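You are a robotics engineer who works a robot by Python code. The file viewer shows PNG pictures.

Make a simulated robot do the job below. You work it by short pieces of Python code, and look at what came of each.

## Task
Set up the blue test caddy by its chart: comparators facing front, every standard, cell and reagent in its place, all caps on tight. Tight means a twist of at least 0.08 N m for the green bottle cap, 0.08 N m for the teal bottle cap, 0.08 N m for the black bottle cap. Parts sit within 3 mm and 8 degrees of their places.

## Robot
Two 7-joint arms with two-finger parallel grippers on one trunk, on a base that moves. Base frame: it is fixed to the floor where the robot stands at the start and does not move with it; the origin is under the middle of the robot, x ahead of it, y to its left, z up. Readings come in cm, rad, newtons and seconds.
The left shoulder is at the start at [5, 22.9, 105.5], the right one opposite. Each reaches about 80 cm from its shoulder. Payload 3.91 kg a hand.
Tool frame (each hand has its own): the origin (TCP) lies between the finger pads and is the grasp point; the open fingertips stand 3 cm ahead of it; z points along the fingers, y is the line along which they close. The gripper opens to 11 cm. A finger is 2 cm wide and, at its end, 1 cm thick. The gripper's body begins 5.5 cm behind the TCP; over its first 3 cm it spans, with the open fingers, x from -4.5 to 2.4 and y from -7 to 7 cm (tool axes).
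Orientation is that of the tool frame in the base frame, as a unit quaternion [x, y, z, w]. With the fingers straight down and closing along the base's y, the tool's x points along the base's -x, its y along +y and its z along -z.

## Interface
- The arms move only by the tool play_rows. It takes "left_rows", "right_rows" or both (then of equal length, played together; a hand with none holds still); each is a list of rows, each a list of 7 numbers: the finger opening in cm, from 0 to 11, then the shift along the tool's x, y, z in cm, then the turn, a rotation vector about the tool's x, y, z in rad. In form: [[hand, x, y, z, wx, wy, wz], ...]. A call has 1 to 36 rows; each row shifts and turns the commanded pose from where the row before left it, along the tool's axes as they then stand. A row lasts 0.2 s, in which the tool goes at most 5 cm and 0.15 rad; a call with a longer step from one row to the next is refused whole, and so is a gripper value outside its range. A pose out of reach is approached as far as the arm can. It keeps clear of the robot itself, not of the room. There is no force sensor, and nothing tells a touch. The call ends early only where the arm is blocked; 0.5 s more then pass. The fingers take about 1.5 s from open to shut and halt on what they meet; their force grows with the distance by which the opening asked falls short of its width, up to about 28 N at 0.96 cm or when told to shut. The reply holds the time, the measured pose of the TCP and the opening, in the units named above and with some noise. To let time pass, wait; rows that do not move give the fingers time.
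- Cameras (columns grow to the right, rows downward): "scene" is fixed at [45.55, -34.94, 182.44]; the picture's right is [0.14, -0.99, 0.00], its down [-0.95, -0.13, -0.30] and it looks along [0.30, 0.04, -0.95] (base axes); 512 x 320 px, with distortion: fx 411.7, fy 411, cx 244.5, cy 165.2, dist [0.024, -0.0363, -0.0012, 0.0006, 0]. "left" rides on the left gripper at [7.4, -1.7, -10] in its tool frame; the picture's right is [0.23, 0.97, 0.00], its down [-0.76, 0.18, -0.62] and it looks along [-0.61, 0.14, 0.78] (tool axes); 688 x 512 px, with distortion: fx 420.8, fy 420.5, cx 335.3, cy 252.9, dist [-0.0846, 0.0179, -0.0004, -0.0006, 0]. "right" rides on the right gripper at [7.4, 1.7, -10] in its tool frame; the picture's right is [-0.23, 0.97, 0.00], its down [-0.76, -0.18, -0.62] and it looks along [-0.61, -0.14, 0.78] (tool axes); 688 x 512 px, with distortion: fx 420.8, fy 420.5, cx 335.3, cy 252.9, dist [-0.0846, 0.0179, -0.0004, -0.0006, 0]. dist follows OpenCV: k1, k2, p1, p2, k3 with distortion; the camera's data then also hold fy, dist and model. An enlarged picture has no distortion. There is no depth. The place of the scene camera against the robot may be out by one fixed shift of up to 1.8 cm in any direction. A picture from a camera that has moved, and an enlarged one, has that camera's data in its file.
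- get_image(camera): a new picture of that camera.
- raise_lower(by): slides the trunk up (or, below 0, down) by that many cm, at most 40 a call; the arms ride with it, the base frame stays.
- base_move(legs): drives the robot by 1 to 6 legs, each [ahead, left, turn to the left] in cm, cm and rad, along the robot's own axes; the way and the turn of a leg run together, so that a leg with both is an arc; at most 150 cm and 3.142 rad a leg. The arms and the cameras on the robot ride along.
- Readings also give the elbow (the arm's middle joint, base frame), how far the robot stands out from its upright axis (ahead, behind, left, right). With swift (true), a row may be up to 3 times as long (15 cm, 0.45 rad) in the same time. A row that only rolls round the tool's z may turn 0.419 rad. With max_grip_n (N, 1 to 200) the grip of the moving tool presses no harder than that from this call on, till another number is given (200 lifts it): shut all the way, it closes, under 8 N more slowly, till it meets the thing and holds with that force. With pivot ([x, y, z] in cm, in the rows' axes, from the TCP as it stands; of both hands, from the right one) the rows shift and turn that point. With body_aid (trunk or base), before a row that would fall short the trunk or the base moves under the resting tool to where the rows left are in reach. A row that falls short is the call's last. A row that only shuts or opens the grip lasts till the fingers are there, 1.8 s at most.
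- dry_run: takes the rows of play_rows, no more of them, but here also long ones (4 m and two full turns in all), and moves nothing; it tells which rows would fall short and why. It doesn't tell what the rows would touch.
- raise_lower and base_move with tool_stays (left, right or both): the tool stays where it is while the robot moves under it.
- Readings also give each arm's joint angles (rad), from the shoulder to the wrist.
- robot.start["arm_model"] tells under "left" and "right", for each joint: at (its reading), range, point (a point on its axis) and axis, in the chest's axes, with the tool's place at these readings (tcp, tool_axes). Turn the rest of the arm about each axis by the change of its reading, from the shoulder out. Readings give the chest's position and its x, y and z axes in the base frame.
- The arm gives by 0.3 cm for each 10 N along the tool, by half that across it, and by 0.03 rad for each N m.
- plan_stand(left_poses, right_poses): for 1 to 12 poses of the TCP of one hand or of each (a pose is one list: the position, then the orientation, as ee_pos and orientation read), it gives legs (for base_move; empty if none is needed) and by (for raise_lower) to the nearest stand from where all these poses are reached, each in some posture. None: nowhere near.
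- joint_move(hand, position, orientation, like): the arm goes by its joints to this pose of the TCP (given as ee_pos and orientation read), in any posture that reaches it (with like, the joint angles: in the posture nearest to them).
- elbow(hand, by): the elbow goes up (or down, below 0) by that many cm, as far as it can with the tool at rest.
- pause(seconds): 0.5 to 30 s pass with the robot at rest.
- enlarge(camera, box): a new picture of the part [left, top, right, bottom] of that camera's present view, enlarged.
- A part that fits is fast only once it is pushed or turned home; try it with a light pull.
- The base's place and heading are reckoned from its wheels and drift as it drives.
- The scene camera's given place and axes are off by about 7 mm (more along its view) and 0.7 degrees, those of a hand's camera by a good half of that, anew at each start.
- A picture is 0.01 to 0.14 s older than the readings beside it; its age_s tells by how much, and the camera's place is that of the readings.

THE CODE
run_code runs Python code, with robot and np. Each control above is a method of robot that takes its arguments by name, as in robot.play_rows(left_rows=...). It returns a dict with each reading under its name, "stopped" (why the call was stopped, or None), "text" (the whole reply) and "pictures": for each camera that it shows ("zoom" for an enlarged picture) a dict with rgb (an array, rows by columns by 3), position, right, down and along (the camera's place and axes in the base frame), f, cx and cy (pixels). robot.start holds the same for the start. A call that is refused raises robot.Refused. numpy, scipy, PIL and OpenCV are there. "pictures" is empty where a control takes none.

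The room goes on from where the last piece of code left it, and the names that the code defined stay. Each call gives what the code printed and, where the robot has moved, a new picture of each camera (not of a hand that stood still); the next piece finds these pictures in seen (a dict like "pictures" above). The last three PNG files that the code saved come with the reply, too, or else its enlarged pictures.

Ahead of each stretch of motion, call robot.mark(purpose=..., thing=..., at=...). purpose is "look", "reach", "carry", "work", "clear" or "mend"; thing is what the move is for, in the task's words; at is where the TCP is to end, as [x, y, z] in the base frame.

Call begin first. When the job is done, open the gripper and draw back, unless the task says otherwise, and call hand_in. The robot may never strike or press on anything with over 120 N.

Request:
begin()

```text
The code runs in /workdir/runs/start0.
clock: 0.0
left_ee_pos: [49.44, 8.73, 106.43]
left_orientation: [0.0, 1.0, 0.0, 0.001]
left_finger_gap: 11.02
left_joint angles: [1.864, 0.353, -1.368, 1.318, -1.368, 1.927, -2.112]
left_elbow: [33.46, 31.61, 114.48]
right_ee_pos: [34.92, -22.63, 108.93]
right_orientation: [0.0, 1.0, 0.0, 0.001]
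right_finger_gap: 11.0
right_joint angles: [2.002, 0.93, -1.309, 1.953, -1.063, 2.011, -1.967]
right_elbow: [22.99, -46.63, 114.21]
trunk travel left (down, up): [-27.5, 22.8]
robot x, y, heading: [-0.14, 0.14, 0.004]
stands out: [54.1, 29.5, 38.6, 53.3]
chest position: [-0.16, -0.14, 105.5]
chest axes: [[1.0, 0.0, 0.0], [0.0, 1.0, 0.0], [0.0, 0.0, 1.0]]
at 0 s; pictures: scene, right, left
```

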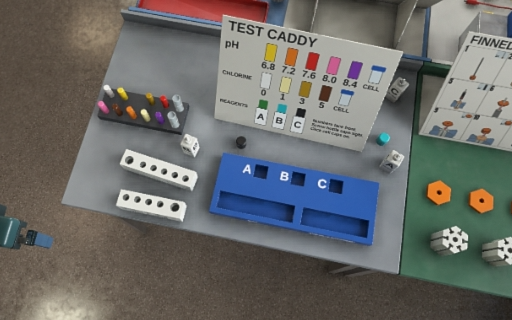

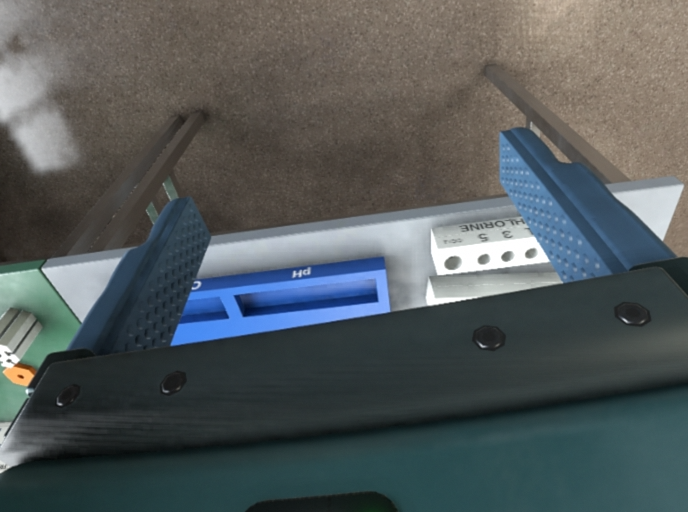

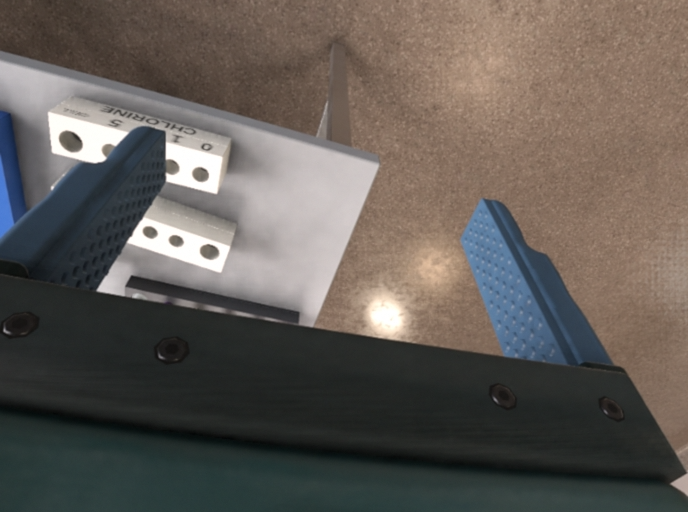

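```python
from PIL import Image
import cv2, json
print({k:v for k,v in robot.start.items() if k not in('pictures','text')})
for c,p in robot.start['pictures'].items():
    print(c,{k:v for k,v in p.items() if k!='rgb'})
Z={}
for n,b in dict(chart=[200,5,420,155],rack=[85,70,215,160],comp=[105,130,225,230]).items():
    r=robot.enlarge(camera='scene',box=b)
    Z[n]=r['pictures']['zoom']
    print({k:v for k,v in Z[n].items() if k!='rgb'},Z[n]['rgb'].shape)
```

```text
{'stopped': None, 'clock': 0.0, 'left_ee_pos': [49.44, 8.73, 106.43], 'left_orientation': [0.0, 1.0, 0.0, 0.001], 'left_finger_gap': 11.02, 'left_joint angles': [1.864, 0.353, -1.368, 1.318, -1.368, 1.927, -2.112], 'left_elbow': [33.46, 31.61, 114.48], 'right_ee_pos': [34.92, -22.63, 108.93], 'right_orientation': [0.0, 1.0, 0.0, 0.001], 'right_finger_gap': 11.0, 'right_joint angles': [2.002, 0.93, -1.309, 1.953, -1.063, 2.011, -1.967], 'right_elbow': [22.99, -46.63, 114.21], 'trunk travel left (down, up)': [-27.5, 22.8], 'robot x, y, heading': [-0.14, 0.14, 0.004], 'stands out': [54.1, 29.5, 38.6, 53.3], 'chest position': [-0.16, -0.14, 105.5], 'chest axes': [[1.0, 0.0, 0.0], [0.0, 1.0, 0.0], [0.0, 0.0, 1.0]], 'arm_model': {'left': {'at': [1.86471, 0.35238, -1.36799, 1.31772, -1.36781, 1.92632, -2.1115], 'range': [[-1.15192, 2.96706], [-0.40143, 2.56563], [-2.56563, 2.56563], [0.03491, 2.51327], [-2.86234, 2.86234], [-2.00713, 2.00713], [-3.00197, 3.00197]], 'point': [[5.0, 16.46, 0.0], [5.0, 22.9, 0.0], [13.35, 26.11, 2.53], [33.38, 31.76, 9.01], [39.61, 25.17, 12.75], [49.44, 8.78, 19.88], [49.45, 8.78, 14.38]], 'axis': [[0.0, -1.0, 0.0], [-0.2897, 0.0, 0.9571], [-0.8983, -0.3451, -0.2719], [0.3503, -0.189, -0.9174], [-0.4817, 0.8036, -0.3495], [0.8574, 0.5146, 0.0015], [-0.0021, 0.0004, 1.0]], 'slides':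 [False, False, False, False, False, False, False], 'tcp': [49.48, 8.77, 0.88], 'tool_axes': [[-1.0, 0.0001, -0.0021], [0.0001, 1.0, -0.0004], [0.0021, -0.0004, -1.0]]}, 'right': {'at': [2.00102, 0.93026, -1.30865, 1.9532, -1.06325, 2.00992, -1.96734], 'range': [[-1.15192, 2.96706], [-0.40143, 2.56563], [-2.56563, 2.56563], [0.03491, 2.51327], [-2.86234, 2.86234], [-2.00713, 2.00713], [-3.00197, 3.00197]], 'point': [[5.0, -16.46, 0.0], [5.0, -22.9, 0.0], [10.05, -30.36, 2.32], [23.03, -46.6, 8.85], [27.84, -39.64, 13.81], [34.98, -22.61, 22.48], [34.98, -22.61, 16.98]], 'axis': [[0.0, -1.0, 0.0], [0.4172, 0.0, -0.9088], [0.5432, -0.8017, 0.2493], [-0.5918, -0.1549, 0.7911], [0.3499, 0.8347, 0.4252], [-0.9223, 0.3865, 0.0001], [-0.0001, 0.0001, -1.0]], 'slides': [False, False, False, False, False, False, False], 'tcp': [34.98, -22.61, 3.48], 'tool_axes': [[-1.0, 0.0003, 0.0001], [0.0003, 1.0, 0.0001], [-0.0001, 0.0001, -1.0]]}}}
scene {'position': array([ 45.55, -34.94, 182.44]), 'right': array([ 0.1385, -0.9904,  0.    ]), 'down': array([-0.9452, -0.1322, -0.2984]), 'along': array([ 0.2955,  0.0413, -0.9544]), 'f': 411.7, 'cx': 244.5, 'cy': 165.2, 'fy': 411.0, 'dist': array([ 0.024 , -0.0363, -0.0012,  0.0006,  0.    ]), 'model': 'radial', 'age_s': 0.041}
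right {'position': array([ 27.74, -20.98, 118.93]), 'right': array([ 0.2295,  0.9733, -0.0017]), 'down': array([ 0.7615, -0.1785,  0.6231]), 'along': array([ 0.6062, -0.1443, -0.7821]), 'f': 420.8, 'cx': 335.3, 'cy': 252.9, 'fy': 420.5, 'dist': array([-0.0846,  0.0179, -0.0004, -0.0006,  0.    ]), 'model': 'radial', 'age_s': 0.054}
left {'position': array([ 42.09,   7.16, 116.47]), 'right': array([-2.267e-01,  9.740e-01, -6.000e-04]), 'down': array([0.7612, 0.1776, 0.6237]), 'along': array([ 0.6075,  0.1409, -0.7817]), 'f': 420.8, 'cx': 335.3, 'cy': 252.9, 'fy': 420.5, 'dist': array([-0.0846,  0.0179, -0.0004, -0.0006,  0.    ]), 'model': 'radial', 'age_s': 0.026}
{'position': array([ 45.55, -34.94, 182.44]), 'right': array([ 0.1385, -0.9904,  0.    ]), 'down': array([-0.9452, -0.1322, -0.2984]), 'along': array([ 0.2955,  0.0413, -0.9544]), 'f': 879.9, 'cx': 116.6, 'cy': 341.5, 'age_s': 0.041} (320, 512, 3)
{'position': array([ 45.55, -34.94, 182.44]), 'right': array([ 0.1385, -0.9904,  0.    ]), 'down': array([-0.9452, -0.1322, -0.2984]), 'along': array([ 0.2955,  0.0413, -0.9544]), 'f': 1463.5, 'cx': 591.2, 'cy': 338.1, 'age_s': 0.041} (320, 512, 3)
{'position': array([ 45.55, -34.94, 182.44]), 'right': array([ 0.1385, -0.9904,  0.    ]), 'down': array([-0.9452, -0.1322, -0.2984]), 'along': array([ 0.2955,  0.0413, -0.9544]), 'f': 1314.7, 'cx': 509.5, 'cy': 112.5, 'age_s': 0.041} (320, 512, 3)
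at 0 s; pictures: 002_zoom.png, 003_zoom.png, 004_zoom.png
```

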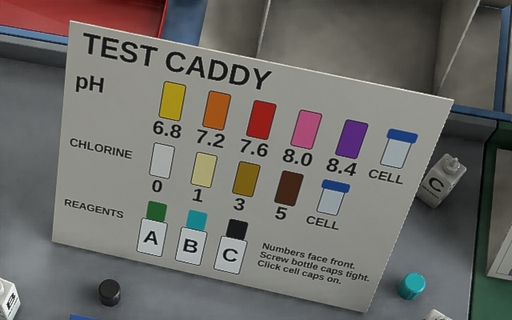

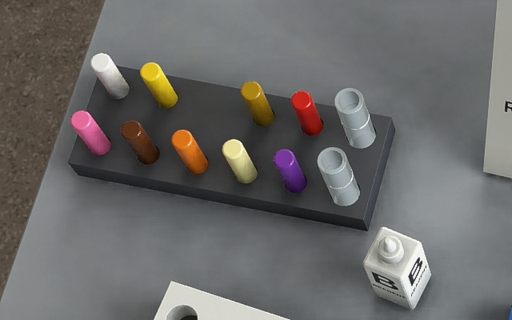

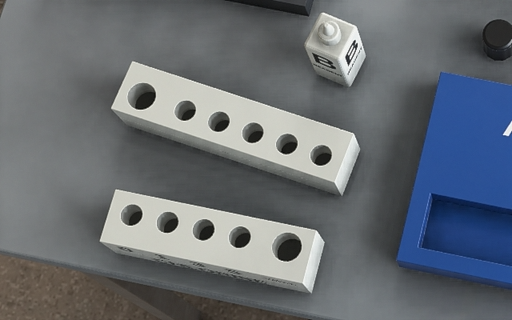

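```python
for n,b in dict(caddy=[195,125,395,255],right=[345,55,435,195],all=[50,0,450,280]).items():
    r=robot.enlarge(camera='scene',box=b)
    Z[n]=r['pictures']['zoom']
    print({k:v for k,v in Z[n].items() if k!='rgb'},Z[n]['rgb'].shape)
```

```text
{'position': array([ 45.55, -34.94, 182.44]), 'right': array([ 0.1385, -0.9904,  0.    ]), 'down': array([-0.9452, -0.1322, -0.2984]), 'along': array([ 0.2955,  0.0413, -0.9544]), 'f': 1012.0, 'cx': 132.3, 'cy': 98.9, 'age_s': 0.041} (320, 512, 3)
{'position': array([ 45.55, -34.94, 182.44]), 'right': array([ 0.1385, -0.9904,  0.    ]), 'down': array([-0.9452, -0.1322, -0.2984]), 'along': array([ 0.2955,  0.0413, -0.9544]), 'f': 942.5, 'cx': -75.9, 'cy': 251.7, 'age_s': 0.041} (320, 512, 3)
{'position': array([ 45.55, -34.94, 182.44]), 'right': array([ 0.1385, -0.9904,  0.    ]), 'down': array([-0.9452, -0.1322, -0.2984]), 'along': array([ 0.2955,  0.0413, -0.9544]), 'f': 471.0, 'cx': 249.8, 'cy': 188.4, 'age_s': 0.041} (320, 512, 3)
at 0 s; pictures: 005_zoom.png, 006_zoom.png, 007_zoom.png
```

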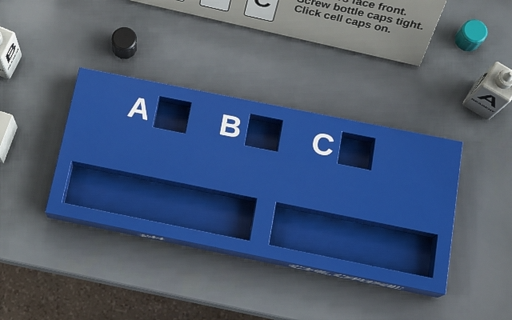

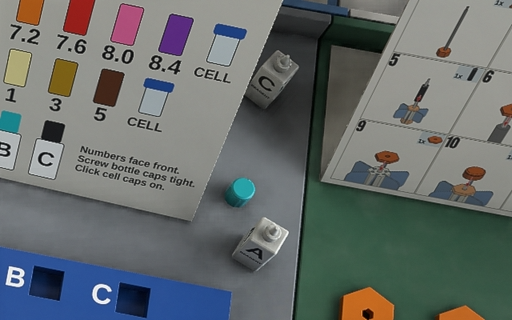

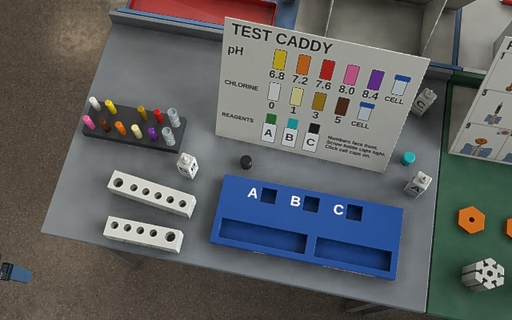

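```python
for n,b in dict(topleft=[105,0,245,90],topright=[330,0,470,90],cells=[140,80,220,160]).items():
    r=robot.enlarge(camera='scene',box=b)
    Z[n]=r['pictures']['zoom']
    print({k:v for k,v in Z[n].items() if k!='rgb'},Z[n]['rgb'].shape)
```

```text
{'position': array([ 45.55, -34.94, 182.44]), 'right': array([ 0.1385, -0.9904,  0.    ]), 'down': array([-0.9452, -0.1322, -0.2984]), 'along': array([ 0.2955,  0.0413, -0.9544]), 'f': 1467.7, 'cx': 502.9, 'cy': 587.3, 'age_s': 0.041} (320, 512, 3)
{'position': array([ 45.55, -34.94, 182.44]), 'right': array([ 0.1385, -0.9904,  0.    ]), 'down': array([-0.9452, -0.1322, -0.2984]), 'along': array([ 0.2955,  0.0413, -0.9544]), 'f': 1466.3, 'cx': -294.9, 'cy': 586.2, 'age_s': 0.041} (320, 512, 3)
{'position': array([ 45.55, -34.94, 182.44]), 'right': array([ 0.1385, -0.9904,  0.    ]), 'down': array([-0.9452, -0.1322, -0.2984]), 'along': array([ 0.2955,  0.0413, -0.9544]), 'f': 1645.1, 'cx': 513.5, 'cy': 340.5, 'age_s': 0.041} (320, 512, 3)
at 0 s; pictures: 008_zoom.png, 009_zoom.png, 010_zoom.png
```

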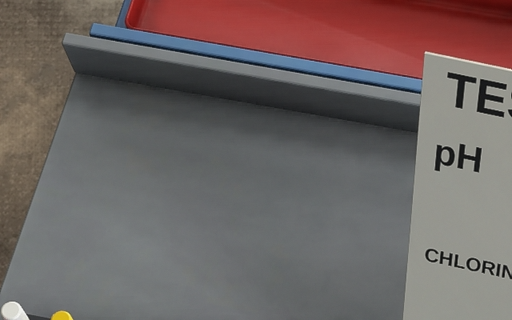

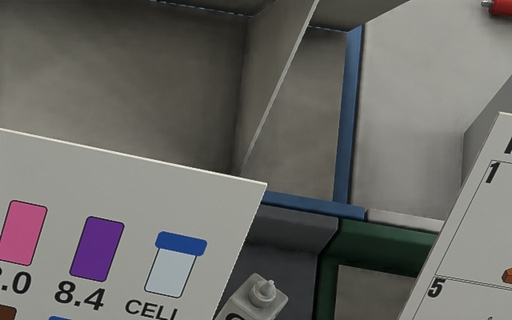

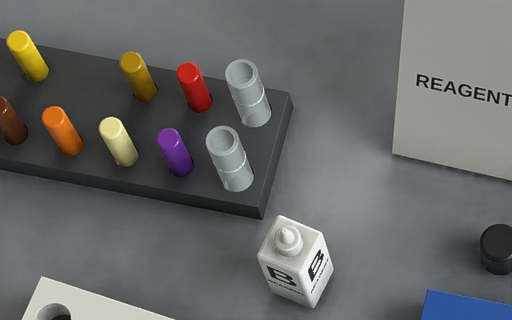

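```python
from scipy.spatial.transform import Rotation as Rot
def ray(p,u,v):
    fy=p.get('fy',p['f'])
    if 'dist' in p and p['dist'] is not None:
        K=np.array([[p['f'],0,p['cx']],[0,fy,p['cy']],[0,0,1.]])
        x,y=cv2.undistortPointsIter(np.array([[[u,v]]],float),K,np.array(p['dist'],float),None,None,(3,50,1e-9))[0,0]
    else:
        x,y=(u-p['cx'])/p['f'],(v-p['cy'])/fy
    d=np.array(p['right'])*x+np.array(p['down'])*y+np.array(p['along'])
    return np.array(p['position'],float),d/np.linalg.norm(d)
def onz(p,u,v,z):
    o,d=ray(p,u,v); return o+d*(z-o[2])/d[2]
def proj(p,X):
    X=np.atleast_2d(np.array(X,float))-np.array(p['position'])
    c=np.stack([X@p['right'],X@p['down'],X@p['along']],1)
    K=np.array([[p['f'],0,p['cx']],[0,p.get('fy',p['f']),p['cy']],[0,0,1.]])
    dist=np.array(p['dist'],float) if 'dist' in p and p['dist'] is not None else np.zeros(5)
    return cv2.projectPoints(c,np.zeros(3),np.zeros(3),K,dist)[0][:,0].squeeze()
def tri(*obs):
    A=np.zeros((3,3));b=np.zeros(3);rs=[]
    for p,u,v in obs:
        o,d=ray(p,u,v);M=np.eye(3)-np.outer(d,d);A+=M;b+=M@o;rs.append((o,M))
    X=np.linalg.solve(A,b)
    return X.round(2),[round(float(np.linalg.norm(M@(X-o))),2) for o,M in rs]
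S0=robot.start['pictures']
def crop(p,box,k=4,name='c.png',grid=True):
    from PIL import ImageDraw
    im=Image.fromarray(p['rgb']).crop(box).resize(((box[2]-box[0])*k,(box[3]-box[1])*k),Image.BICUBIC)
    if grid:
        d=ImageDraw.Draw(im)
        st=10 if k>=6 else 20
        for x in range((box[0]//st+1)*st,box[2],st):
            X=(x-box[0]+.5)*k; d.line([X,0,X,6],fill=(255,255,0)); d.text((X+2,6),str(x),fill=(255,255,0))
        for y in range((box[1]//st+1)*st,box[3],st):
            Y=(y-box[1]+.5)*k; d.line([0,Y,6,Y],fill=(255,255,0)); d.text((8,Y-4),str(y),fill=(255,255,0))
    im.save(name)
r=robot.enlarge(camera='left',box=[30,70,270,290]);Z['L0']=r['pictures']['zoom']
r=robot.enlarge(camera='right',box=[400,190,600,320]);Z['R0']=r['pictures']['zoom']
r=robot.enlarge(camera='right',box=[160,230,420,360]);Z['R1']=r['pictures']['zoom']
print(tri((S0['scene'],62,203),(S0['left'],378,160),(S0['right'],683,183)))
```

```text
(array([61.74, 16.63, 73.62]), [0.22, 0.3, 0.15])
at 0 s; pictures: 011_zoom.png, 012_zoom.png, 013_zoom.png
```

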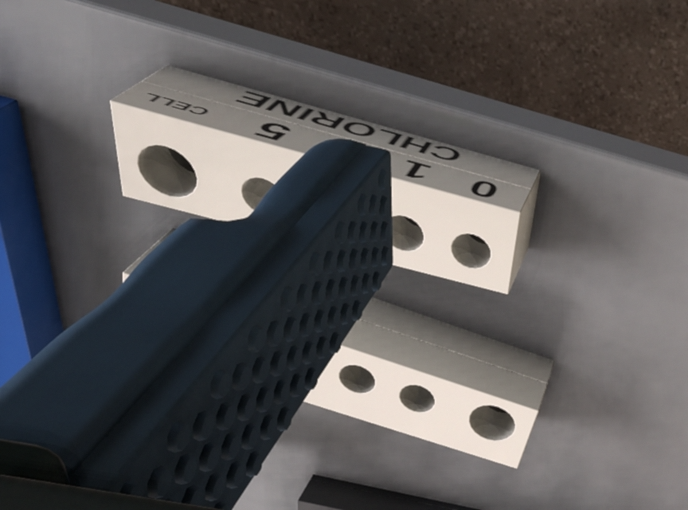

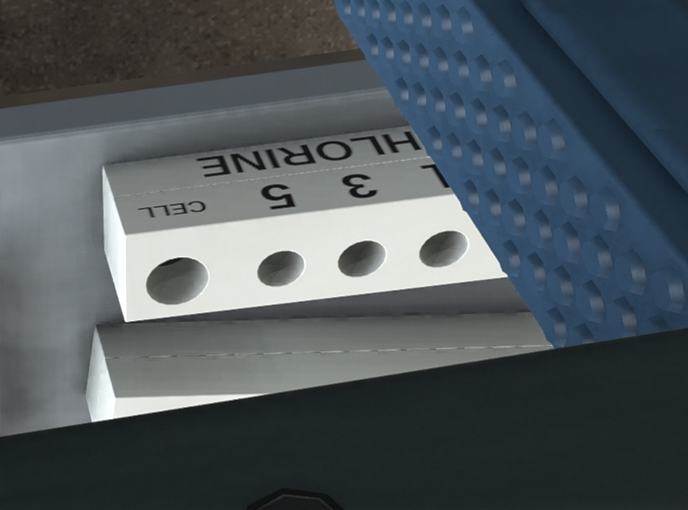

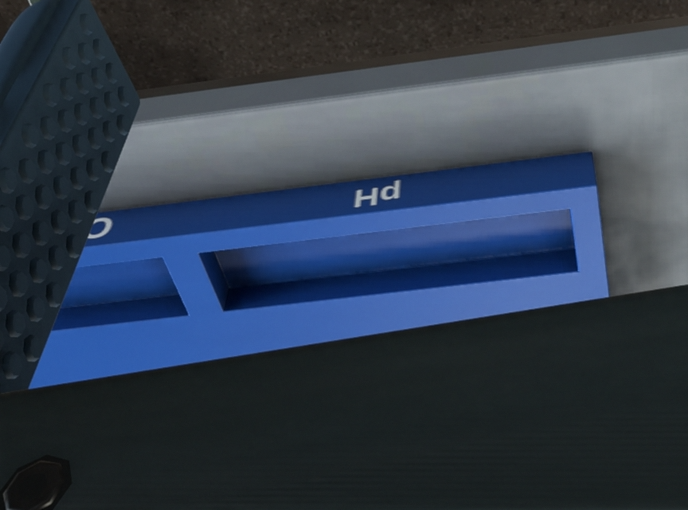

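```python
c=Z['comp'];L=Z['L0'];R=Z['R0'];R1=Z['R1'];K=Z['caddy']
print('Cl cell',tri((c,286.5,246),(L,167,170),(R,177.5,280)))
print('Cl 0',tri((c,131.5,214.5),(L,471,250)))
print('Cl 1',tri((c,167.5,222),(L,404,233),(R,443.5,248)))
print('Cl 3',tri((c,203.5,229.5),(R,362,258)))
print('Cl 5',tri((c,239.5,237),(R,281,268)))
print('pH cell',tri((c,141.5,96),(L,492,423)))
print('pH 8.4',tri((c,185.5,110.5),(L,417,398)))
print('pH 8.0',tri((c,219,121.5),(L,357,379)))
print('Cl top front right',tri((c,304,283),(L,110,101),(R,125,234)))
print('Cl top front left',tri((c,100,241),(L,520,211)))
print('Cl top back left',tri((c,116,189),(L,509,293)))
print('Cl bottom front right',tri((c,310,292),(L,169,66),(R,103,166)))
print('caddy top FL',tri((K,46,213),(R1,597,186)))
print('slot pH FL',tri((K,64,202),(R1,571,209)))
print('slot pH BL',tri((K,72,161),(R1,577,271)))
print('slot pH FR',tri((K,251,240),(R1,200,253)))
print('slot pH BR',tri((K,257,198),(R1,222,310)))
print('slot Cl FL',tri((K,270,244),(R1,163,258)))
print('slot Cl BL',tri((K,275,202),(R1,188,315)))
```

```text
Cl cell (array([ 63.93, -14.36,  78.64]), [0.18, 0.18, 0.04])
Cl 0 (array([64.79, -1.51, 78.68]), [0.14, 0.14])
Cl 1 (array([64.63, -4.52, 78.6 ]), [0.13, 0.11, 0.05])
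Cl 3 (array([64.54, -7.43, 78.49]), [0.05, 0.05])
Cl 5 (array([ 64.33, -10.42,  78.5 ]), [0.04, 0.04])
pH cell (array([74.76, -0.12, 78.73]), [0.13, 0.13])
pH 8.4 (array([74.05, -3.96, 78.64]), [0.13, 0.13])
pH 8.0 (array([73.49, -6.9 , 78.66]), [0.13, 0.13])
Cl top front right (array([ 61.26, -16.19,  78.59]), [0.12, 0.12, 0.1])
Cl top front left (array([62.33,  0.53, 78.66]), [0.12, 0.12])
Cl top back left (array([66.74,  0.27, 78.54]), [0.11, 0.11])
Cl bottom front right (array([ 61.27, -16.1 ,  74.12]), [0.12, 0.15, 0.05])
caddy top FL (array([ 64.49, -22.99,  76.96]), [0.12, 0.12])
slot pH FL (array([ 65.99, -24.61,  76.66]), [0.17, 0.17])
slot pH BL (array([ 70.45, -24.91,  76.79]), [0.02, 0.02])
slot pH FR (array([ 64.83, -44.73,  76.32]), [0.19, 0.19])
slot pH BR (array([ 69.28, -45.  ,  76.46]), [0.04, 0.04])
slot Cl FL (array([ 64.66, -46.76,  76.4 ]), [0.17, 0.17])
slot Cl BL (array([ 69.07, -46.93,  76.62]), [0.03, 0.03])
at 0 s; pictures: none, as the robot has not moved
```

```python
s=S0['scene'];zt=73.9
ch=Z['chart']
BL=onz(ch,51,242,zt);BR=onz(ch,365,312,zt)
print('chart bottom',BL.round(1),BR.round(1),np.linalg.norm(BL-BR))
# top corners: same width & parallel
for z in [85,88,90,92,94,96,98,100,102]:
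    a=onz(ch,70,21,z);b=onz(ch,453,99,z);print(z,a.round(1),b.round(1),np.linalg.norm(a-b).round(1))
print('table corners',[onz(s,*uv,zt).round(1) for uv in [(62,203),(399,272),(125,21),(420,70)]])
rk=Z['rack']
print('rack base',[onz(rk,*uv,zt).round(1) for uv in [(74,174),(368,230),(395,130)]])
print('B base',[onz(rk,*uv,zt).round(1) for uv in [(372,291),(413,309),(431,274)]])
rr=Z['right']
print('teal',onz(rr,239,197,zt).round(1),'A',onz(rr,254,256,zt).round(1),'C',onz(rr,265,94,zt).round(1))
print('black',onz(K,124,47,zt).round(1))
print('caddy top',[onz(K,*uv,76.7).round(1) for uv in [(46,213),(446,294),(462,142),(80,68)]])
print('pocket',[onz(K,*uv,76.7).round(1) for uv in [(172.5,115),(264,132.5),(357.5,151)]])
print('pocket A corners',[onz(K,*uv,76.7).round(1) for uv in [(153,127),(186,134),(192,102),(158,96)]])
print('slot Cl',[onz(K,*uv,76.7).round(1) for uv in [(270,244),(432,277),(437,235),(275,202)]])
```

```text
chart bottom [ 91.8 -19.6  73.9] [ 87.6 -61.8  73.9] 42.415441480387074
85 [118.4 -18.6  85. ] [113.6 -68.6  85. ] 50.2
88 [116.2 -19.1  88. ] [111.5 -67.5  88. ] 48.7
90 [114.7 -19.4  90. ] [110.1 -66.8  90. ] 47.6
92 [113.2 -19.8  92. ] [108.7 -66.1  92. ] 46.6
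94 [111.7 -20.1  94. ] [107.3 -65.5  94. ] 45.6
96 [110.2 -20.4  96. ] [105.9 -64.8  96. ] 44.5
98 [108.7 -20.8  98. ] [104.5 -64.1  98. ] 43.5
100 [107.2 -21.1 100. ] [103.1 -63.4 100. ] 42.5
102 [105.7 -21.4 102. ] [101.7 -62.7 102. ] 41.4
table corners [array([61.8, 16.7, 73.9]), array([ 56.3, -73.2,  73.9]), array([120.3,  12.8,  73.9]), array([115.6, -77.6,  73.9])]
rack base [array([87.1, 12.9, 73.9]), array([ 85.6, -11.4,  73.9]), array([ 94.5, -12. ,  73.9])]
B base [array([ 80.6, -12.7,  73.9]), array([ 79.6, -16.1,  73.9]), array([ 82.6, -17. ,  73.9])]
teal [ 91.5 -67.6  73.9] A [ 84.1 -69.7  73.9] C [106.  -70.3  73.9]
black [ 85.2 -28.4  73.9]
caddy top [array([ 64.5, -23.1,  76.7]), array([ 61.9, -65.4,  76.7]), array([ 78.4, -66.3,  76.7]), array([ 81. , -24.1,  76.7])]
pocket [array([ 77.1, -35. ,  76.7]), array([ 76.5, -45. ,  76.7]), array([ 75.8, -55.2,  76.7])]
pocket A corners [array([ 75.4, -33. ,  76.7]), array([ 75.2, -36.7,  76.7]), array([ 78.8, -36.9,  76.7]), array([ 79. , -33.1,  76.7])]
slot Cl [array([ 64.5, -46.9,  76.7]), array([ 63.4, -63.8,  76.7]), array([ 67.9, -64.1,  76.7]), array([ 69. , -46.9,  76.7])]
at 0 s; pictures: none, as the robot has not moved
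```

```python
for n,b in dict(pock=[245,155,350,200],teal=[355,125,430,178],black=[205,120,290,173]).items():
    r=robot.enlarge(camera='scene',box=b)
    Z[n]=r['pictures']['zoom']
    print({k:v for k,v in Z[n].items() if k in('f','cx','cy')},Z[n]['rgb'].shape)
print([m for m in dir(robot) if not m.startswith('_')])
```

```text
{'f': 2010.6, 'cx': -2.6, 'cy': 99.7} (320, 512, 3)
{'f': 2483.4, 'cx': -633.8, 'cy': 242.2} (320, 512, 3)
{'f': 2481.0, 'cx': 237.9, 'cy': 272.5} (320, 512, 3)
['Refused', 'start']
at 0 s; pictures: 014_zoom.png, 015_zoom.png, 016_zoom.png
```

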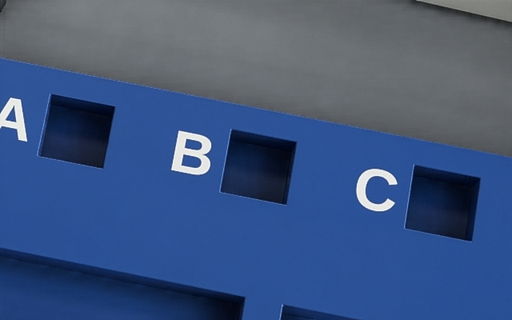

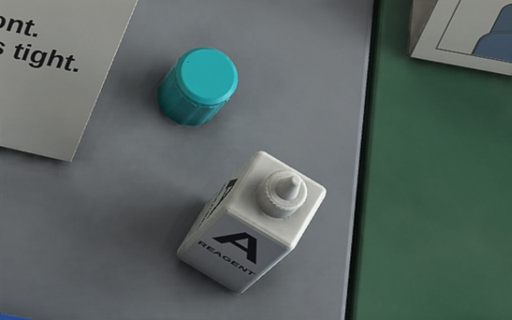

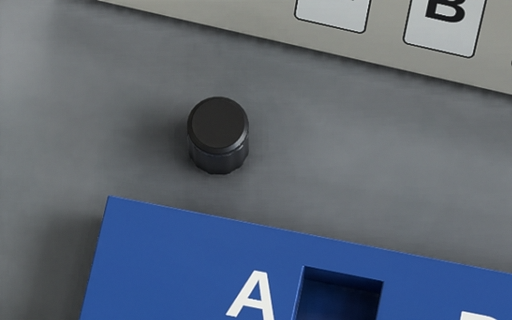

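```python
import time
AM=robot.start['arm_model']
def fk(hand,q):
    m=AM[hand];T=np.eye(4);pts=[]
    for i in range(7):
        a=np.array(m['axis'][i]);a=a/np.linalg.norm(a);p=np.array(m['point'][i])
        pts.append(T[:3,:3]@p+T[:3,3])
        Rm=Rot.from_rotvec(a*(q[i]-m['at'][i])).as_matrix()
        Ti=np.eye(4);Ti[:3,:3]=Rm;Ti[:3,3]=p-Rm@p;T=T@Ti
    return T[:3,:3]@np.array(m['tcp'])+T[:3,3],T[:3,:3]@np.array(m['tool_axes']).T,pts
R_DOWN=np.array([[-1,0,0],[0,1,0],[0,0,-1.]])
def ori(yaw=0,tilt=0,roll=0):
    # yaw (deg, about world z); tilt (deg): fingers lean forward (about tool y)
    return Rot.from_euler('z',yaw,degrees=True).as_matrix()@Rot.from_euler('y',-tilt,degrees=True).as_matrix()@Rot.from_euler('x',roll,degrees=True).as_matrix()@R_DOWN
def pose(p,R): return list(map(float,p))+list(map(float,Rot.from_matrix(R).as_quat()))
print(ori(0,30)[:,2])
Lp=[pose([93,10,82],ori()),pose([88,10,82],ori()),pose([92,-9,82],ori()),pose([64,-8,77],ori(90)),pose([67,-35,82],ori()),pose([66,-61,82],ori())]
Rp=[pose([84,-70,79],ori(-30)),pose([91,-68,76],ori()),pose([77,-35,83],ori()),pose([66,-61,84],ori())]
r=robot.plan_stand(left_poses=Lp,right_poses=Rp);print(r['text'])
r=robot.plan_stand(left_poses=Lp,right_poses=Rp+[pose([106,-70,79],ori(-30,45))]);print(r['text'])
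r=robot.plan_stand(right_poses=[pose([106,-70,79],ori(0,0))]);print(r['text'])
```

```text
[ 0.5        0.        -0.8660254]
legs: None
by: None
legs: None
by: None
legs: [[37.5, -45.0, 0.0], [0.0, 0.0, 0.524]]
by: 0.0
at 0 s; pictures: scene
```

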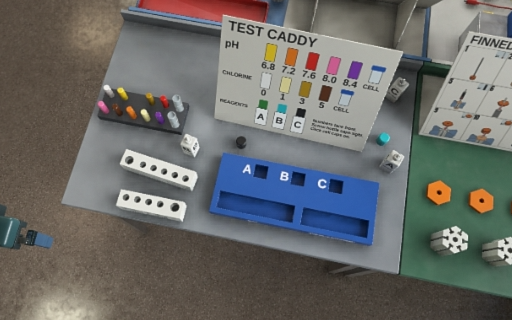

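```python
from scipy.optimize import least_squares
def ik(hand,p,R,chest,head=0.,q0=None,margin=0.05,tries=6):
    Rc=Rot.from_euler('z',head).as_matrix()
    pl=Rc.T@(np.array(p,float)-np.array(chest));Rl=Rc.T@R
    rg=np.array(AM[hand]['range']);lo,hi=rg[:,0]+margin,rg[:,1]-margin
    def f(q):
        a,b,_=fk(hand,q);return np.r_[a-pl,20*Rot.from_matrix(b@Rl.T).as_rotvec()]
    best=None;rng=np.random.default_rng(0)
    for t in range(tries):
        s=np.array(AM[hand]['at'] if q0 is None else q0,float)
        if t: s=s+rng.normal(0,0.7,7)
        s=np.clip(s,lo+1e-3,hi-1e-3)
        r=least_squares(f,s,bounds=(lo,hi),max_nfev=60)
        if best is None or r.cost<best.cost: best=r
        if best.cost<1e-4: break
    return np.sqrt(2*best.cost),best.x
for nm,kw in dict(L=dict(left_poses=Lp),L1=dict(left_poses=Lp[:3]),L2=dict(left_poses=Lp[:5]),R=dict(right_poses=Rp),LR=dict(left_poses=Lp[:3]+Lp[4:5],right_poses=Rp),Ct=dict(right_poses=Rp+[pose([106,-70,79],ori(-30,45))]),far=dict(right_poses=[pose([112,-45,77],ori(0,0))])).items():
    r=robot.plan_stand(**kw);print(nm,r['legs'],r['by'])
```

```text
L [[30.0, -22.5, 0.0], [0.0, 0.0, -1.047]] 10.0
L1 [[45.0, -15.0, 0.0]] 0.0
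L2 [[37.5, -15.0, 0.0], [0.0, 0.0, -0.262]] 0.0
R [[45.0, -22.5, 0.0]] -10.0
LR [[37.5, -30.0, 0.0]] 0.0
Ct [[45.0, -22.5, 0.0]] -10.0
far [[37.5, -30.0, 0.0], [0.0, 0.0, 1.047]] -10.0
at 0 s; pictures: scene
```

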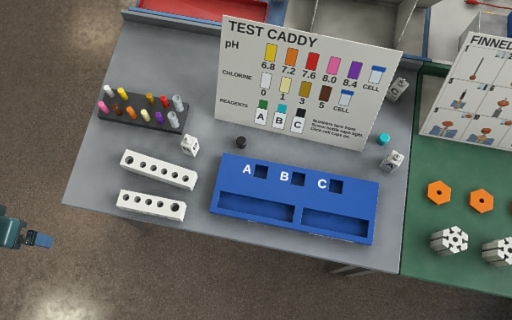

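```python
LT={'rackFL':([93,11,83],-94,0),'rackNR':([88,-9,83],-94,0),'rackUp':([93,11,92],-94,0),'Cl':([64.3,-8,79],-94,0),'pH+':([73,-9.6,79],80,0),'slotpH':([67.7,-35,80],-94,0),'slotpH+':([67.7,-35,80],86,0),'slotCl':([66,-55,80],-94,0),'Clcell':([66,-61.6,84],-94,0),'ClcellUp':([66,-61.6,92],-94,0),'B':([82,-15,80],-15,0),'pB':([76.5,-45,82],-94,0)}
RT={'A':([84,-70,80],-30,0),'teal':([91,-68,78],0,0),'C':([106,-70,80],-30,45),'pA':([77,-35,85],0,0),'pC':([76,-55,85],0,0),'black':([85,-28,78],0,0)}
def chk(bx,by,h,z):
    out=[]
    for hand,T in(('left',LT),('right',RT)):
        for n,(p,y,t) in T.items():
            e,q=ik(hand,p,ori(y,t),[bx,by,z],h,tries=3)
            if e>0.1: out.append(f'{n}:{e:.1f}')
    print(bx,by,h,z,out)
for c in [(38,-30,0,105),(38,-30,-.3,105),(40,-35,-.15,105),(38,-33,-.5,105),(42,-38,-.06,105),(42,-38,-.06,100)]:
    chk(*c)
```

```text
38 -30 0 105 ['rackFL:17.8', 'rackNR:10.6', 'rackUp:20.1', 'Cl:4.3', 'slotCl:4.2', 'Clcell:9.0', 'ClcellUp:9.0', 'pB:4.2']
38 -30 -0.3 105 ['rackFL:3.9', 'rackNR:10.3', 'rackUp:22.0', 'Cl:8.2', 'Clcell:1.7', 'ClcellUp:1.7', 'pB:1.0', 'A:0.2', 'teal:0.5']
40 -35 -0.15 105 ['rackFL:20.2', 'rackNR:11.5', 'rackUp:22.8', 'Cl:9.2', 'slotpH:0.2', 'Clcell:2.1', 'ClcellUp:2.1', 'pB:1.6', 'teal:0.2']
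38 -33 -0.5 105 ['rackNR:12.4', 'rackUp:2.2', 'Cl:12.3', 'pH+:1.8', 'A:0.5', 'teal:2.0', 'C:2.9', 'black:5.6']
42 -38 -0.06 105 ['rackFL:20.4', 'rackNR:12.1', 'rackUp:23.3', 'Cl:10.2', 'slotpH:0.2', 'Clcell:2.4', 'ClcellUp:2.3', 'pB:1.3']
42 -38 -0.06 100 ['rackFL:22.1', 'rackNR:13.2', 'rackUp:24.6', 'Cl:12.2', 'Clcell:2.4', 'ClcellUp:2.1', 'pB:1.4', 'teal:0.2', 'black:0.1']
at 0 s; pictures: none, as the robot has not moved
```

```python
def ikpos(hand,p,R,chest,head,q0=None):
    # ignore the limit of joint 7; return q with q7 unwrapped near the start
    Rc=Rot.from_euler('z',head).as_matrix()
    pl=Rc.T@(np.array(p,float)-np.array(chest));Rl=Rc.T@R
    rg=np.array(AM[hand]['range']);lo,hi=rg[:,0]+.05,rg[:,1]-.05;lo[6]=-9;hi[6]=9
    s=np.clip(np.array(AM[hand]['at'] if q0 is None else q0,float),lo+1e-3,hi-1e-3)
    def f(q):
        a,b,_=fk(hand,q);return np.r_[a-pl,20*Rot.from_matrix(b@Rl.T).as_rotvec(),0.1*(q-s)[:6]]
    r=least_squares(f,s,bounds=(lo,hi),max_nfev=100)
    return np.linalg.norm(r.fun[:6]),r.x
for c in [(38,-30,-.06,105),(40,-35,-.15,103)]:
    print(c)
    for hand,T in(('left',LT),('right',RT)):
        for n,(p,y,t) in T.items():
            y=0 if t==0 else y
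            e,q=ikpos(hand,p,ori(y,t),[c[0],c[1],c[3]],c[2])
            e2,q2=ikpos(hand,p,ori(y+10,t),[c[0],c[1],c[3]],c[2])
            sg=np.sign(q2[6]-q[6])
            print(hand,n,round(e,2),q.round(2),'yaw range',np.sort(y+np.degrees((np.array([-3,3])-q[6])*sg)).round())
```

```text
(38, -30, -0.06, 105)
left rackFL 0.0 [ 1.5   1.03 -1.56  1.23 -1.59  1.51 -2.88] yaw range [ -7. 337.]
left rackNR 0.0 [ 1.49  0.85 -1.55  1.68 -1.63  1.53 -2.25] yaw range [-43. 301.]
left rackUp 0.0 [ 1.66  1.02 -1.51  1.22 -1.58  1.71 -2.88] yaw range [ -7. 337.]
left Cl 2.18 [ 1.52  1.21 -1.86  2.46 -1.78  1.4  -1.81] yaw range [-68. 276.]
left pH+ 0.0 [ 1.41  1.08 -1.66  2.26 -1.78  1.44 -1.89] yaw range [-64. 280.]
left slotpH 0.0 [ 1.43  0.17 -1.66  1.99 -1.74  1.53 -1.26] yaw range [-100.  244.]
left slotpH+ 0.0 [ 1.43  0.17 -1.66  1.99 -1.74  1.53 -1.26] yaw range [-100.  244.]
left slotCl 2.69 [ 1.33 -0.35 -1.57  1.38 -1.82  1.52 -1.35] yaw range [-94. 249.]
left Clcell 7.5 [ 1.47 -0.35 -1.57  1.37 -1.69  1.33 -1.36] yaw range [-94. 250.]
left ClcellUp 7.47 [ 1.78 -0.35 -1.57  1.36 -1.38  1.29 -1.37] yaw range [-93. 250.]
left B 0.0 [ 1.44  0.79 -1.6   1.9  -1.7   1.49 -1.97] yaw range [-59. 285.]
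left pB 0.0 [ 1.49 -0.12 -1.61  1.38 -1.64  1.52 -1.57] yaw range [-82. 262.]
right A 0.0 [ 1.5   1.08 -1.67  1.57 -1.6   1.41 -2.71] yaw range [-327.   17.]
right teal 0.0 [ 1.47  0.83 -1.67  1.23 -1.58  1.39 -2.8 ] yaw range [-332.   11.]
right C 0.0 [ 1.47  0.63 -1.79  1.04 -2.28  0.88 -1.88] yaw range [-310.   34.]
right pA 0.0 [ 1.58  0.37 -1.62  1.86 -1.57  1.53 -1.72] yaw range [-270.   73.]
right pC 0.0 [ 1.58  1.01 -1.61  2.08 -1.59  1.54 -2.13] yaw range [-294.   50.]
right black 0.0 [ 1.48  0.06 -1.71  1.31 -1.62  1.41 -1.94] yaw range [-283.   61.]
(40, -35, -0.15, 103)
left rackFL 0.0 [ 1.55  1.29 -1.58  1.31 -1.57  1.54 -2.97] yaw range [ -2. 342.]
left rackNR 0.0 [ 1.54  1.16 -1.56  1.85 -1.59  1.55 -2.3 ] yaw range [-40. 304.]
left rackUp 0.0 [ 1.71  1.26 -1.5   1.28 -1.59  1.78 -2.98] yaw range [ -1. 342.]
left Cl 4.85 [ 1.73  1.64 -2.    2.46 -1.63  1.46 -2.17] yaw range [-47. 296.]
left pH+ 0.0 [ 1.49  1.46 -1.7   2.42 -1.74  1.44 -2.02] yaw range [-56. 288.]
left slotpH 0.0 [ 1.45  0.41 -1.62  2.27 -1.72  1.57 -1.13] yaw range [-107.  237.]
left slotpH+ 0.0 [ 1.45  0.41 -1.62  2.27 -1.72  1.57 -1.13] yaw range [-107.  237.]
left slotCl 0.0 [ 1.49 -0.24 -1.64  1.59 -1.65  1.53 -1.16] yaw range [-105.  238.]
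left Clcell 2.11 [ 1.57 -0.35 -1.57  1.4  -1.58  1.5  -1.24] yaw range [-101.  243.]
left ClcellUp 2.02 [ 1.88 -0.35 -1.57  1.36 -1.27  1.46 -1.28] yaw range [-98. 245.]
left B 0.0 [ 1.48  1.12 -1.6   2.1  -1.66  1.49 -2.01] yaw range [-57. 287.]
left pB 0.0 [ 1.51  0.15 -1.57  1.73 -1.63  1.57 -1.41] yaw range [-91. 253.]
right A 0.0 [ 1.53  0.93 -1.64  1.66 -1.6   1.47 -2.56] yaw range [-319.   25.]
right teal 0.0 [ 1.51  0.68 -1.66  1.31 -1.59  1.43 -2.66] yaw range [-324.   20.]
right C 0.0 [ 1.52  0.48 -1.82  1.11 -2.28  0.99 -1.79] yaw range [-304.   39.]
right pA 0.0 [ 1.63  0.12 -1.6   1.74 -1.51  1.54 -1.67] yaw range [-268.   76.]
right pC 0.0 [ 1.61  0.76 -1.58  2.07 -1.54  1.57 -1.99] yaw range [-286.   58.]
right black 0.0 [ 1.52 -0.2  -1.71  1.15 -1.56  1.43 -1.94] yaw range [-283.   61.]
at 0 s; pictures: none, as the robot has not moved
```

```python
LT={'rackFL':([94,11,83],86,0),'rackUp':([94,11,93],86,0),'Cl':([64.3,-8,79],86,0),'ClUp':([64.3,-8,90],86,0),'slotCl':([66,-55,80],86,0),'Clcell':([66,-61.6,84],86,0),'ClcellUp':([66,-61.6,93],86,0),'pB':([76.5,-45,82],86,0)}
res=[]
for bx in (30,34,38):
  for by in (-24,-30,-36):
    for h in (-.25,-.45,-.65):
      for z in (105.5,112):
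        es={n:ikpos('left',p,ori(y,t),[bx,by,z],h)[0] for n,(p,y,t) in LT.items()}
        res.append((sum(es.values()),bx,by,h,z,{k:round(v,1) for k,v in es.items() if v>.1}))
res.sort(key=lambda a:a[0])
for r in res[:20]: print(r)
```

```text
(np.float64(0.00596276056267492), 30, -36, -0.25, 105.5, {})
(np.float64(0.006747123891225798), 30, -36, -0.25, 112, {})
(np.float64(1.3652356530997816), 30, -36, -0.45, 112, {'ClUp': np.float64(1.4)})
(np.float64(1.9333131810481383), 30, -36, -0.45, 105.5, {'Cl': np.float64(0.6), 'ClUp': np.float64(1.3)})
(np.float64(2.0919263267876427), 34, -36, -0.25, 112, {'ClUp': np.float64(2.1)})
(np.float64(2.2075089627899525), 30, -36, -0.65, 112, {'ClUp': np.float64(2.2)})
(np.float64(2.706814359240476), 30, -30, -0.45, 112, {'ClUp': np.float64(2.7)})
(np.float64(3.372723886413287), 34, -36, -0.25, 105.5, {'Cl': np.float64(1.3), 'ClUp': np.float64(2.0)})
(np.float64(3.599535199611918), 30, -36, -0.65, 105.5, {'Cl': np.float64(1.4), 'ClUp': np.float64(2.2)})
(np.float64(4.589727938042052), 30, -30, -0.45, 105.5, {'Cl': np.float64(1.9), 'ClUp': np.float64(2.7)})
(np.float64(4.6038962309365825), 34, -36, -0.45, 112, {'Cl': np.float64(0.7), 'ClUp': np.float64(3.9)})
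(np.float64(4.957274384971283), 30, -30, -0.25, 105.5, {'Clcell': np.float64(2.4), 'ClcellUp': np.float64(2.5)})
(np.float64(5.106680706882108), 30, -30, -0.25, 112, {'Clcell': np.float64(2.6), 'ClcellUp': np.float64(2.4)})
(np.float64(5.531602692381433), 30, -30, -0.65, 112, {'Cl': np.float64(1.1), 'ClUp': np.float64(4.4)})
(np.float64(5.559414504076328), 34, -36, -0.65, 112, {'Cl': np.float64(1.1), 'ClUp': np.float64(4.4)})
(np.float64(6.2249880860903115), 38, -36, -0.25, 112, {'Cl': np.float64(1.5), 'ClUp': np.float64(4.8)})
(np.float64(6.561461619751701), 30, -24, -0.45, 112, {'ClUp': np.float64(2.8), 'Clcell': np.float64(2.0), 'ClcellUp': np.float64(1.7)})
(np.float64(6.944698042072489), 34, -36, -0.45, 105.5, {'Cl': np.float64(3.1), 'ClUp': np.float64(3.9)})
(np.float64(7.310894131218552), 30, -24, -0.65, 112, {'Cl': np.float64(2.0), 'ClUp': np.float64(5.3)})
(np.float64(7.642063854912646), 34, -30, -0.45, 112, {'Cl': np.float64(2.1), 'ClUp': np.float64(5.5)})
at 0 s; pictures: none, as the robot has not moved
```

```python
for n,b in dict(green=[380,150,512,300],back=[120,0,330,60],C=[365,55,440,115]).items():
    r=robot.enlarge(camera='scene',box=b)
    Z[n]=r['pictures']['zoom']
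```

```text
at 0 s; pictures: 029_zoom.png, 030_zoom.png, 031_zoom.png
```

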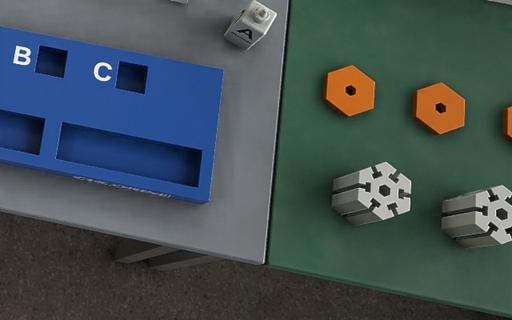

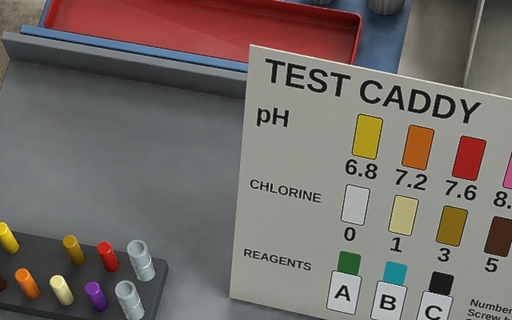

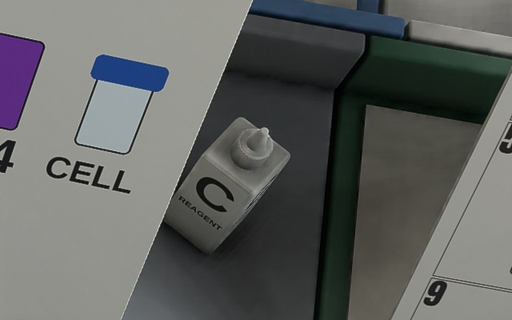

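```python
LT={'rackFL':([94,11,83],86,0),'rackUp':([94,11,91],86,0),'Cl':([64.3,-8,79],86,0),'ClUp':([64.3,-12,88],86,0),'Clcell':([66,-61.6,84],86,0),'ClcellUp':([66,-61.6,91],86,0)}
for c in [(30,-36,-.25,105.5),(29,-36,-.25,105.5),(30,-38,-.2,105.5),(29,-37,-.2,105.5),(28,-35,-.3,105.5),(30,-37,-.25,108),(28,-36,-.3,105.5)]:
    o={}
    for n,(p,y,t) in LT.items():
        e,q=ikpos('left',p,ori(y,t),[c[0],c[1],c[3]],c[2]);o[n]=(round(e,1),round(q[1],2),round(q[3],2))
    print(c,{k:tuple(map(float,v)) for k,v in o.items()})
for q4 in np.arange(0,1.2,.15):
    q=np.array(AM['left']['at']);q[3]=q4;a,b,pts=fk('left',q);print(round(q4,2),np.linalg.norm(pts[5]-pts[1]).round(1),end='; ')
```

```text
(30, -36, -0.25, 105.5) {'rackFL': (0.0, 0.99, 0.58), 'rackUp': (0.0, 0.98, 0.57), 'Cl': (0.0, 1.68, 2.4), 'ClUp': (0.0, 1.57, 2.46), 'Clcell': (0.0, -0.25, 1.17), 'ClcellUp': (0.0, -0.25, 1.16)}
(29, -36, -0.25, 105.5) {'rackFL': (0.0, 0.9, 0.42), 'rackUp': (0.0, 0.89, 0.41), 'Cl': (0.0, 1.65, 2.36), 'ClUp': (0.0, 1.55, 2.43), 'Clcell': (0.0, -0.25, 1.13), 'ClcellUp': (0.0, -0.25, 1.12)}
(30, -38, -0.2, 105.5) {'rackFL': (0.1, 0.74, 0.15), 'rackUp': (0.1, 0.73, 0.14), 'Cl': (0.0, 1.65, 2.35), 'ClUp': (0.0, 1.55, 2.42), 'Clcell': (0.0, -0.24, 1.22), 'ClcellUp': (0.0, -0.24, 1.21)}
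(29, -37, -0.2, 105.5) {'rackFL': (0.4, 0.71, 0.13), 'rackUp': (0.4, 0.71, 0.13), 'Cl': (0.0, 1.59, 2.32), 'ClUp': (0.0, 1.5, 2.39), 'Clcell': (0.0, -0.28, 1.13), 'ClcellUp': (0.0, -0.28, 1.12)}
(28, -35, -0.3, 105.5) {'rackFL': (0.0, 0.97, 0.47), 'rackUp': (0.0, 0.96, 0.45), 'Cl': (0.0, 1.69, 2.37), 'ClUp': (0.0, 1.58, 2.43), 'Clcell': (0.0, -0.21, 1.11), 'ClcellUp': (0.0, -0.22, 1.1)}
(30, -37, -0.25, 108) {'rackFL': (0.0, 0.95, 0.47), 'rackUp': (0.0, 0.97, 0.52), 'Cl': (0.0, 1.68, 2.36), 'ClUp': (0.0, 1.61, 2.46), 'Clcell': (0.0, -0.21, 1.21), 'ClcellUp': (0.0, -0.21, 1.22)}
(28, -36, -0.3, 105.5) {'rackFL': (0.0, 0.93, 0.37), 'rackUp': (0.0, 0.92, 0.35), 'Cl': (0.0, 1.72, 2.36), 'ClUp': (0.0, 1.62, 2.43), 'Clcell': (0.0, -0.18, 1.17), 'ClcellUp': (0.0, -0.18, 1.16)}
0.0 61.0; 0.15 61.1; 0.3 60.9; 0.45 60.4; 0.6 59.5; 0.75 58.2; 0.9 56.7; 1.05 54.8;
at 0 s; pictures: none, as the robot has not moved
```

```python
OBS=[]   # all pictures with the tool pose
def tool(r,hand):
    return np.array(r[hand+'_ee_pos'],float),Rot.from_quat(r[hand+'_orientation']).as_matrix()
def arc_leg(cur,tgt):
    th=tgt[2]-cur[2];c,s=np.cos(cur[2]),np.sin(cur[2])
    d=np.array([[c,s],[-s,c]])@(np.array(tgt[:2])-np.array(cur[:2]))
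    V=np.eye(2) if abs(th)<1e-6 else np.array([[np.sin(th),-(1-np.cos(th))],[1-np.cos(th),np.sin(th)]])/th
    a=np.linalg.solve(V,d);return [float(a[0]),float(a[1]),float(th)]
leg=arc_leg([-0.14,0.14,0.004],[30.5,-35.5,-0.25]);print(leg)
robot.mark(purpose='reach',thing='chlorine comparator',at=[80.8,-39.3,106.4])
r=robot.base_move(legs=[leg]);print(r['text'])
```

```text
[34.874864466035895, -31.69665378720242, -0.254]
clock: 3.5
left_ee_pos: [80.26, -39.91, 106.3]
left_orientation: [0.129, 0.992, 0.0, 0.001]
left_finger_gap: 11.02
left_joint angles: [1.864, 0.353, -1.368, 1.318, -1.368, 1.927, -2.112]
left_elbow: [70.46, -13.41, 114.77]
right_ee_pos: [58.11, -66.37, 108.97]
right_orientation: [0.13, 0.992, 0.0, 0.0]
right_finger_gap: 11.0
right_joint angles: [2.0, 0.93, -1.309, 1.953, -1.063, 2.011, -1.967]
right_elbow: [40.65, -86.5, 114.3]
trunk travel left (down, up): [-27.5, 22.8]
robot x, y, heading: [30.07, -35.75, -0.257]
stands out: [54.1, 29.5, 38.6, 53.2]
chest position: [30.24, -35.57, 105.51]
chest axes: [[0.9663, -0.2575, 0.0003], [0.2575, 0.9663, -0.0002], [-0.0002, 0.0002, 1.0]]
at 3 s; pictures: scene, right, left
```

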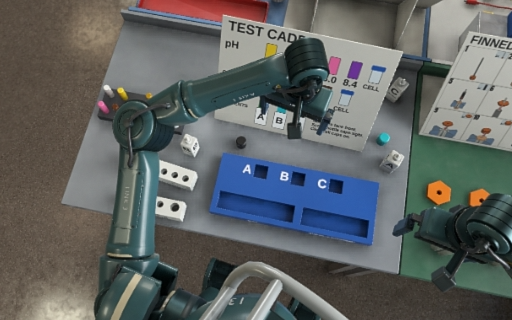

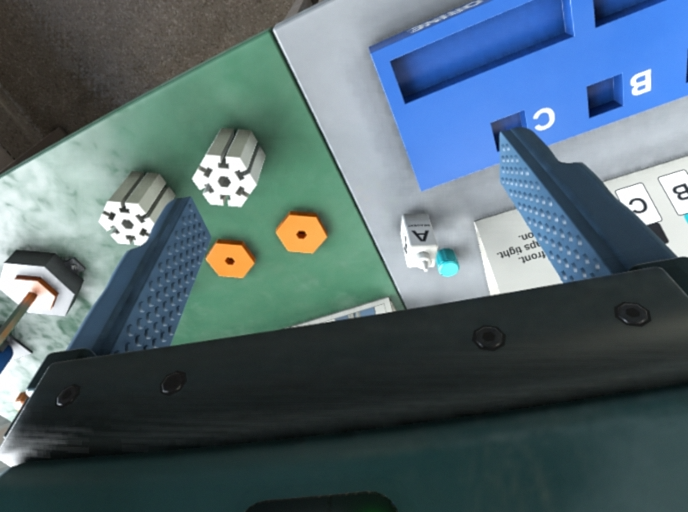

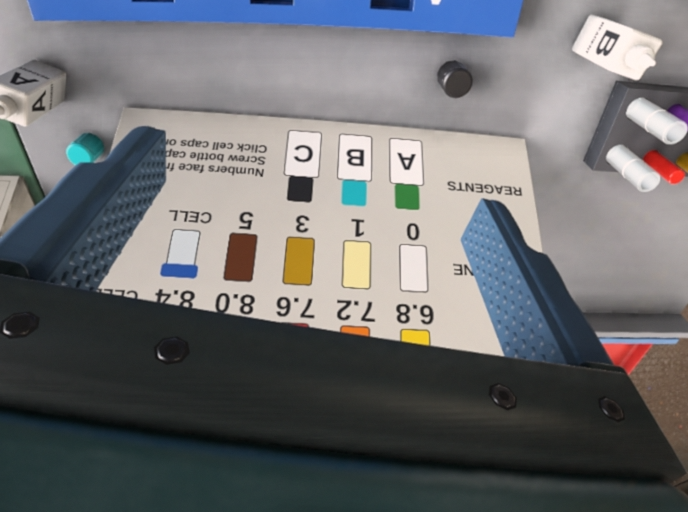

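```python
def snap(hand,box=None,n=3,name=None):
    r=robot.get_image(camera=hand) if box is None else robot.enlarge(camera=hand,box=[int(b) for b in box])
    p=dict(r['pictures'][hand if box is None else 'zoom'])
    p['hand']=hand;p['box']=box
    if hand!='scene' and hand+'_ee_pos' in r:
        p['tp'],p['tR']=tool(r,hand);p['gap']=r[hand+'_finger_gap']
    p['r']={k:v for k,v in r.items() if k not in('pictures',)}
    if name: Z[name]=p
    return p
p=snap('left');print(p['r']['text']);print(p['position'],p['right'],p['down'],p['along'])
p=snap('left');print(p['position'],p['right'],p['down'],p['along'])
p=snap('right',[380,180,560,315],name='R_foot');print(p['r'].keys(),p['position'])
p=snap('left',[500,0,688,200],name='L_rack')
p=snap('left',[0,40,180,240],name='L_A')
```

```text
taken
[ 72.7  -39.57 116.46] [ 0.0302  0.9995 -0.0015] [ 0.7806 -0.0227  0.6246] [ 0.6243 -0.02   -0.7809]
[ 72.7  -39.57 116.46] [ 0.0302  0.9995 -0.0015] [ 0.7806 -0.0227  0.6246] [ 0.6243 -0.02   -0.7809]
dict_keys(['stopped', 'text', '3.67 times; it has an f, cx and cy of its own']) [ 51.61 -62.95 118.99]
at 3 s; pictures: 036_zoom.png, 037_zoom.png, 038_zoom.png
```

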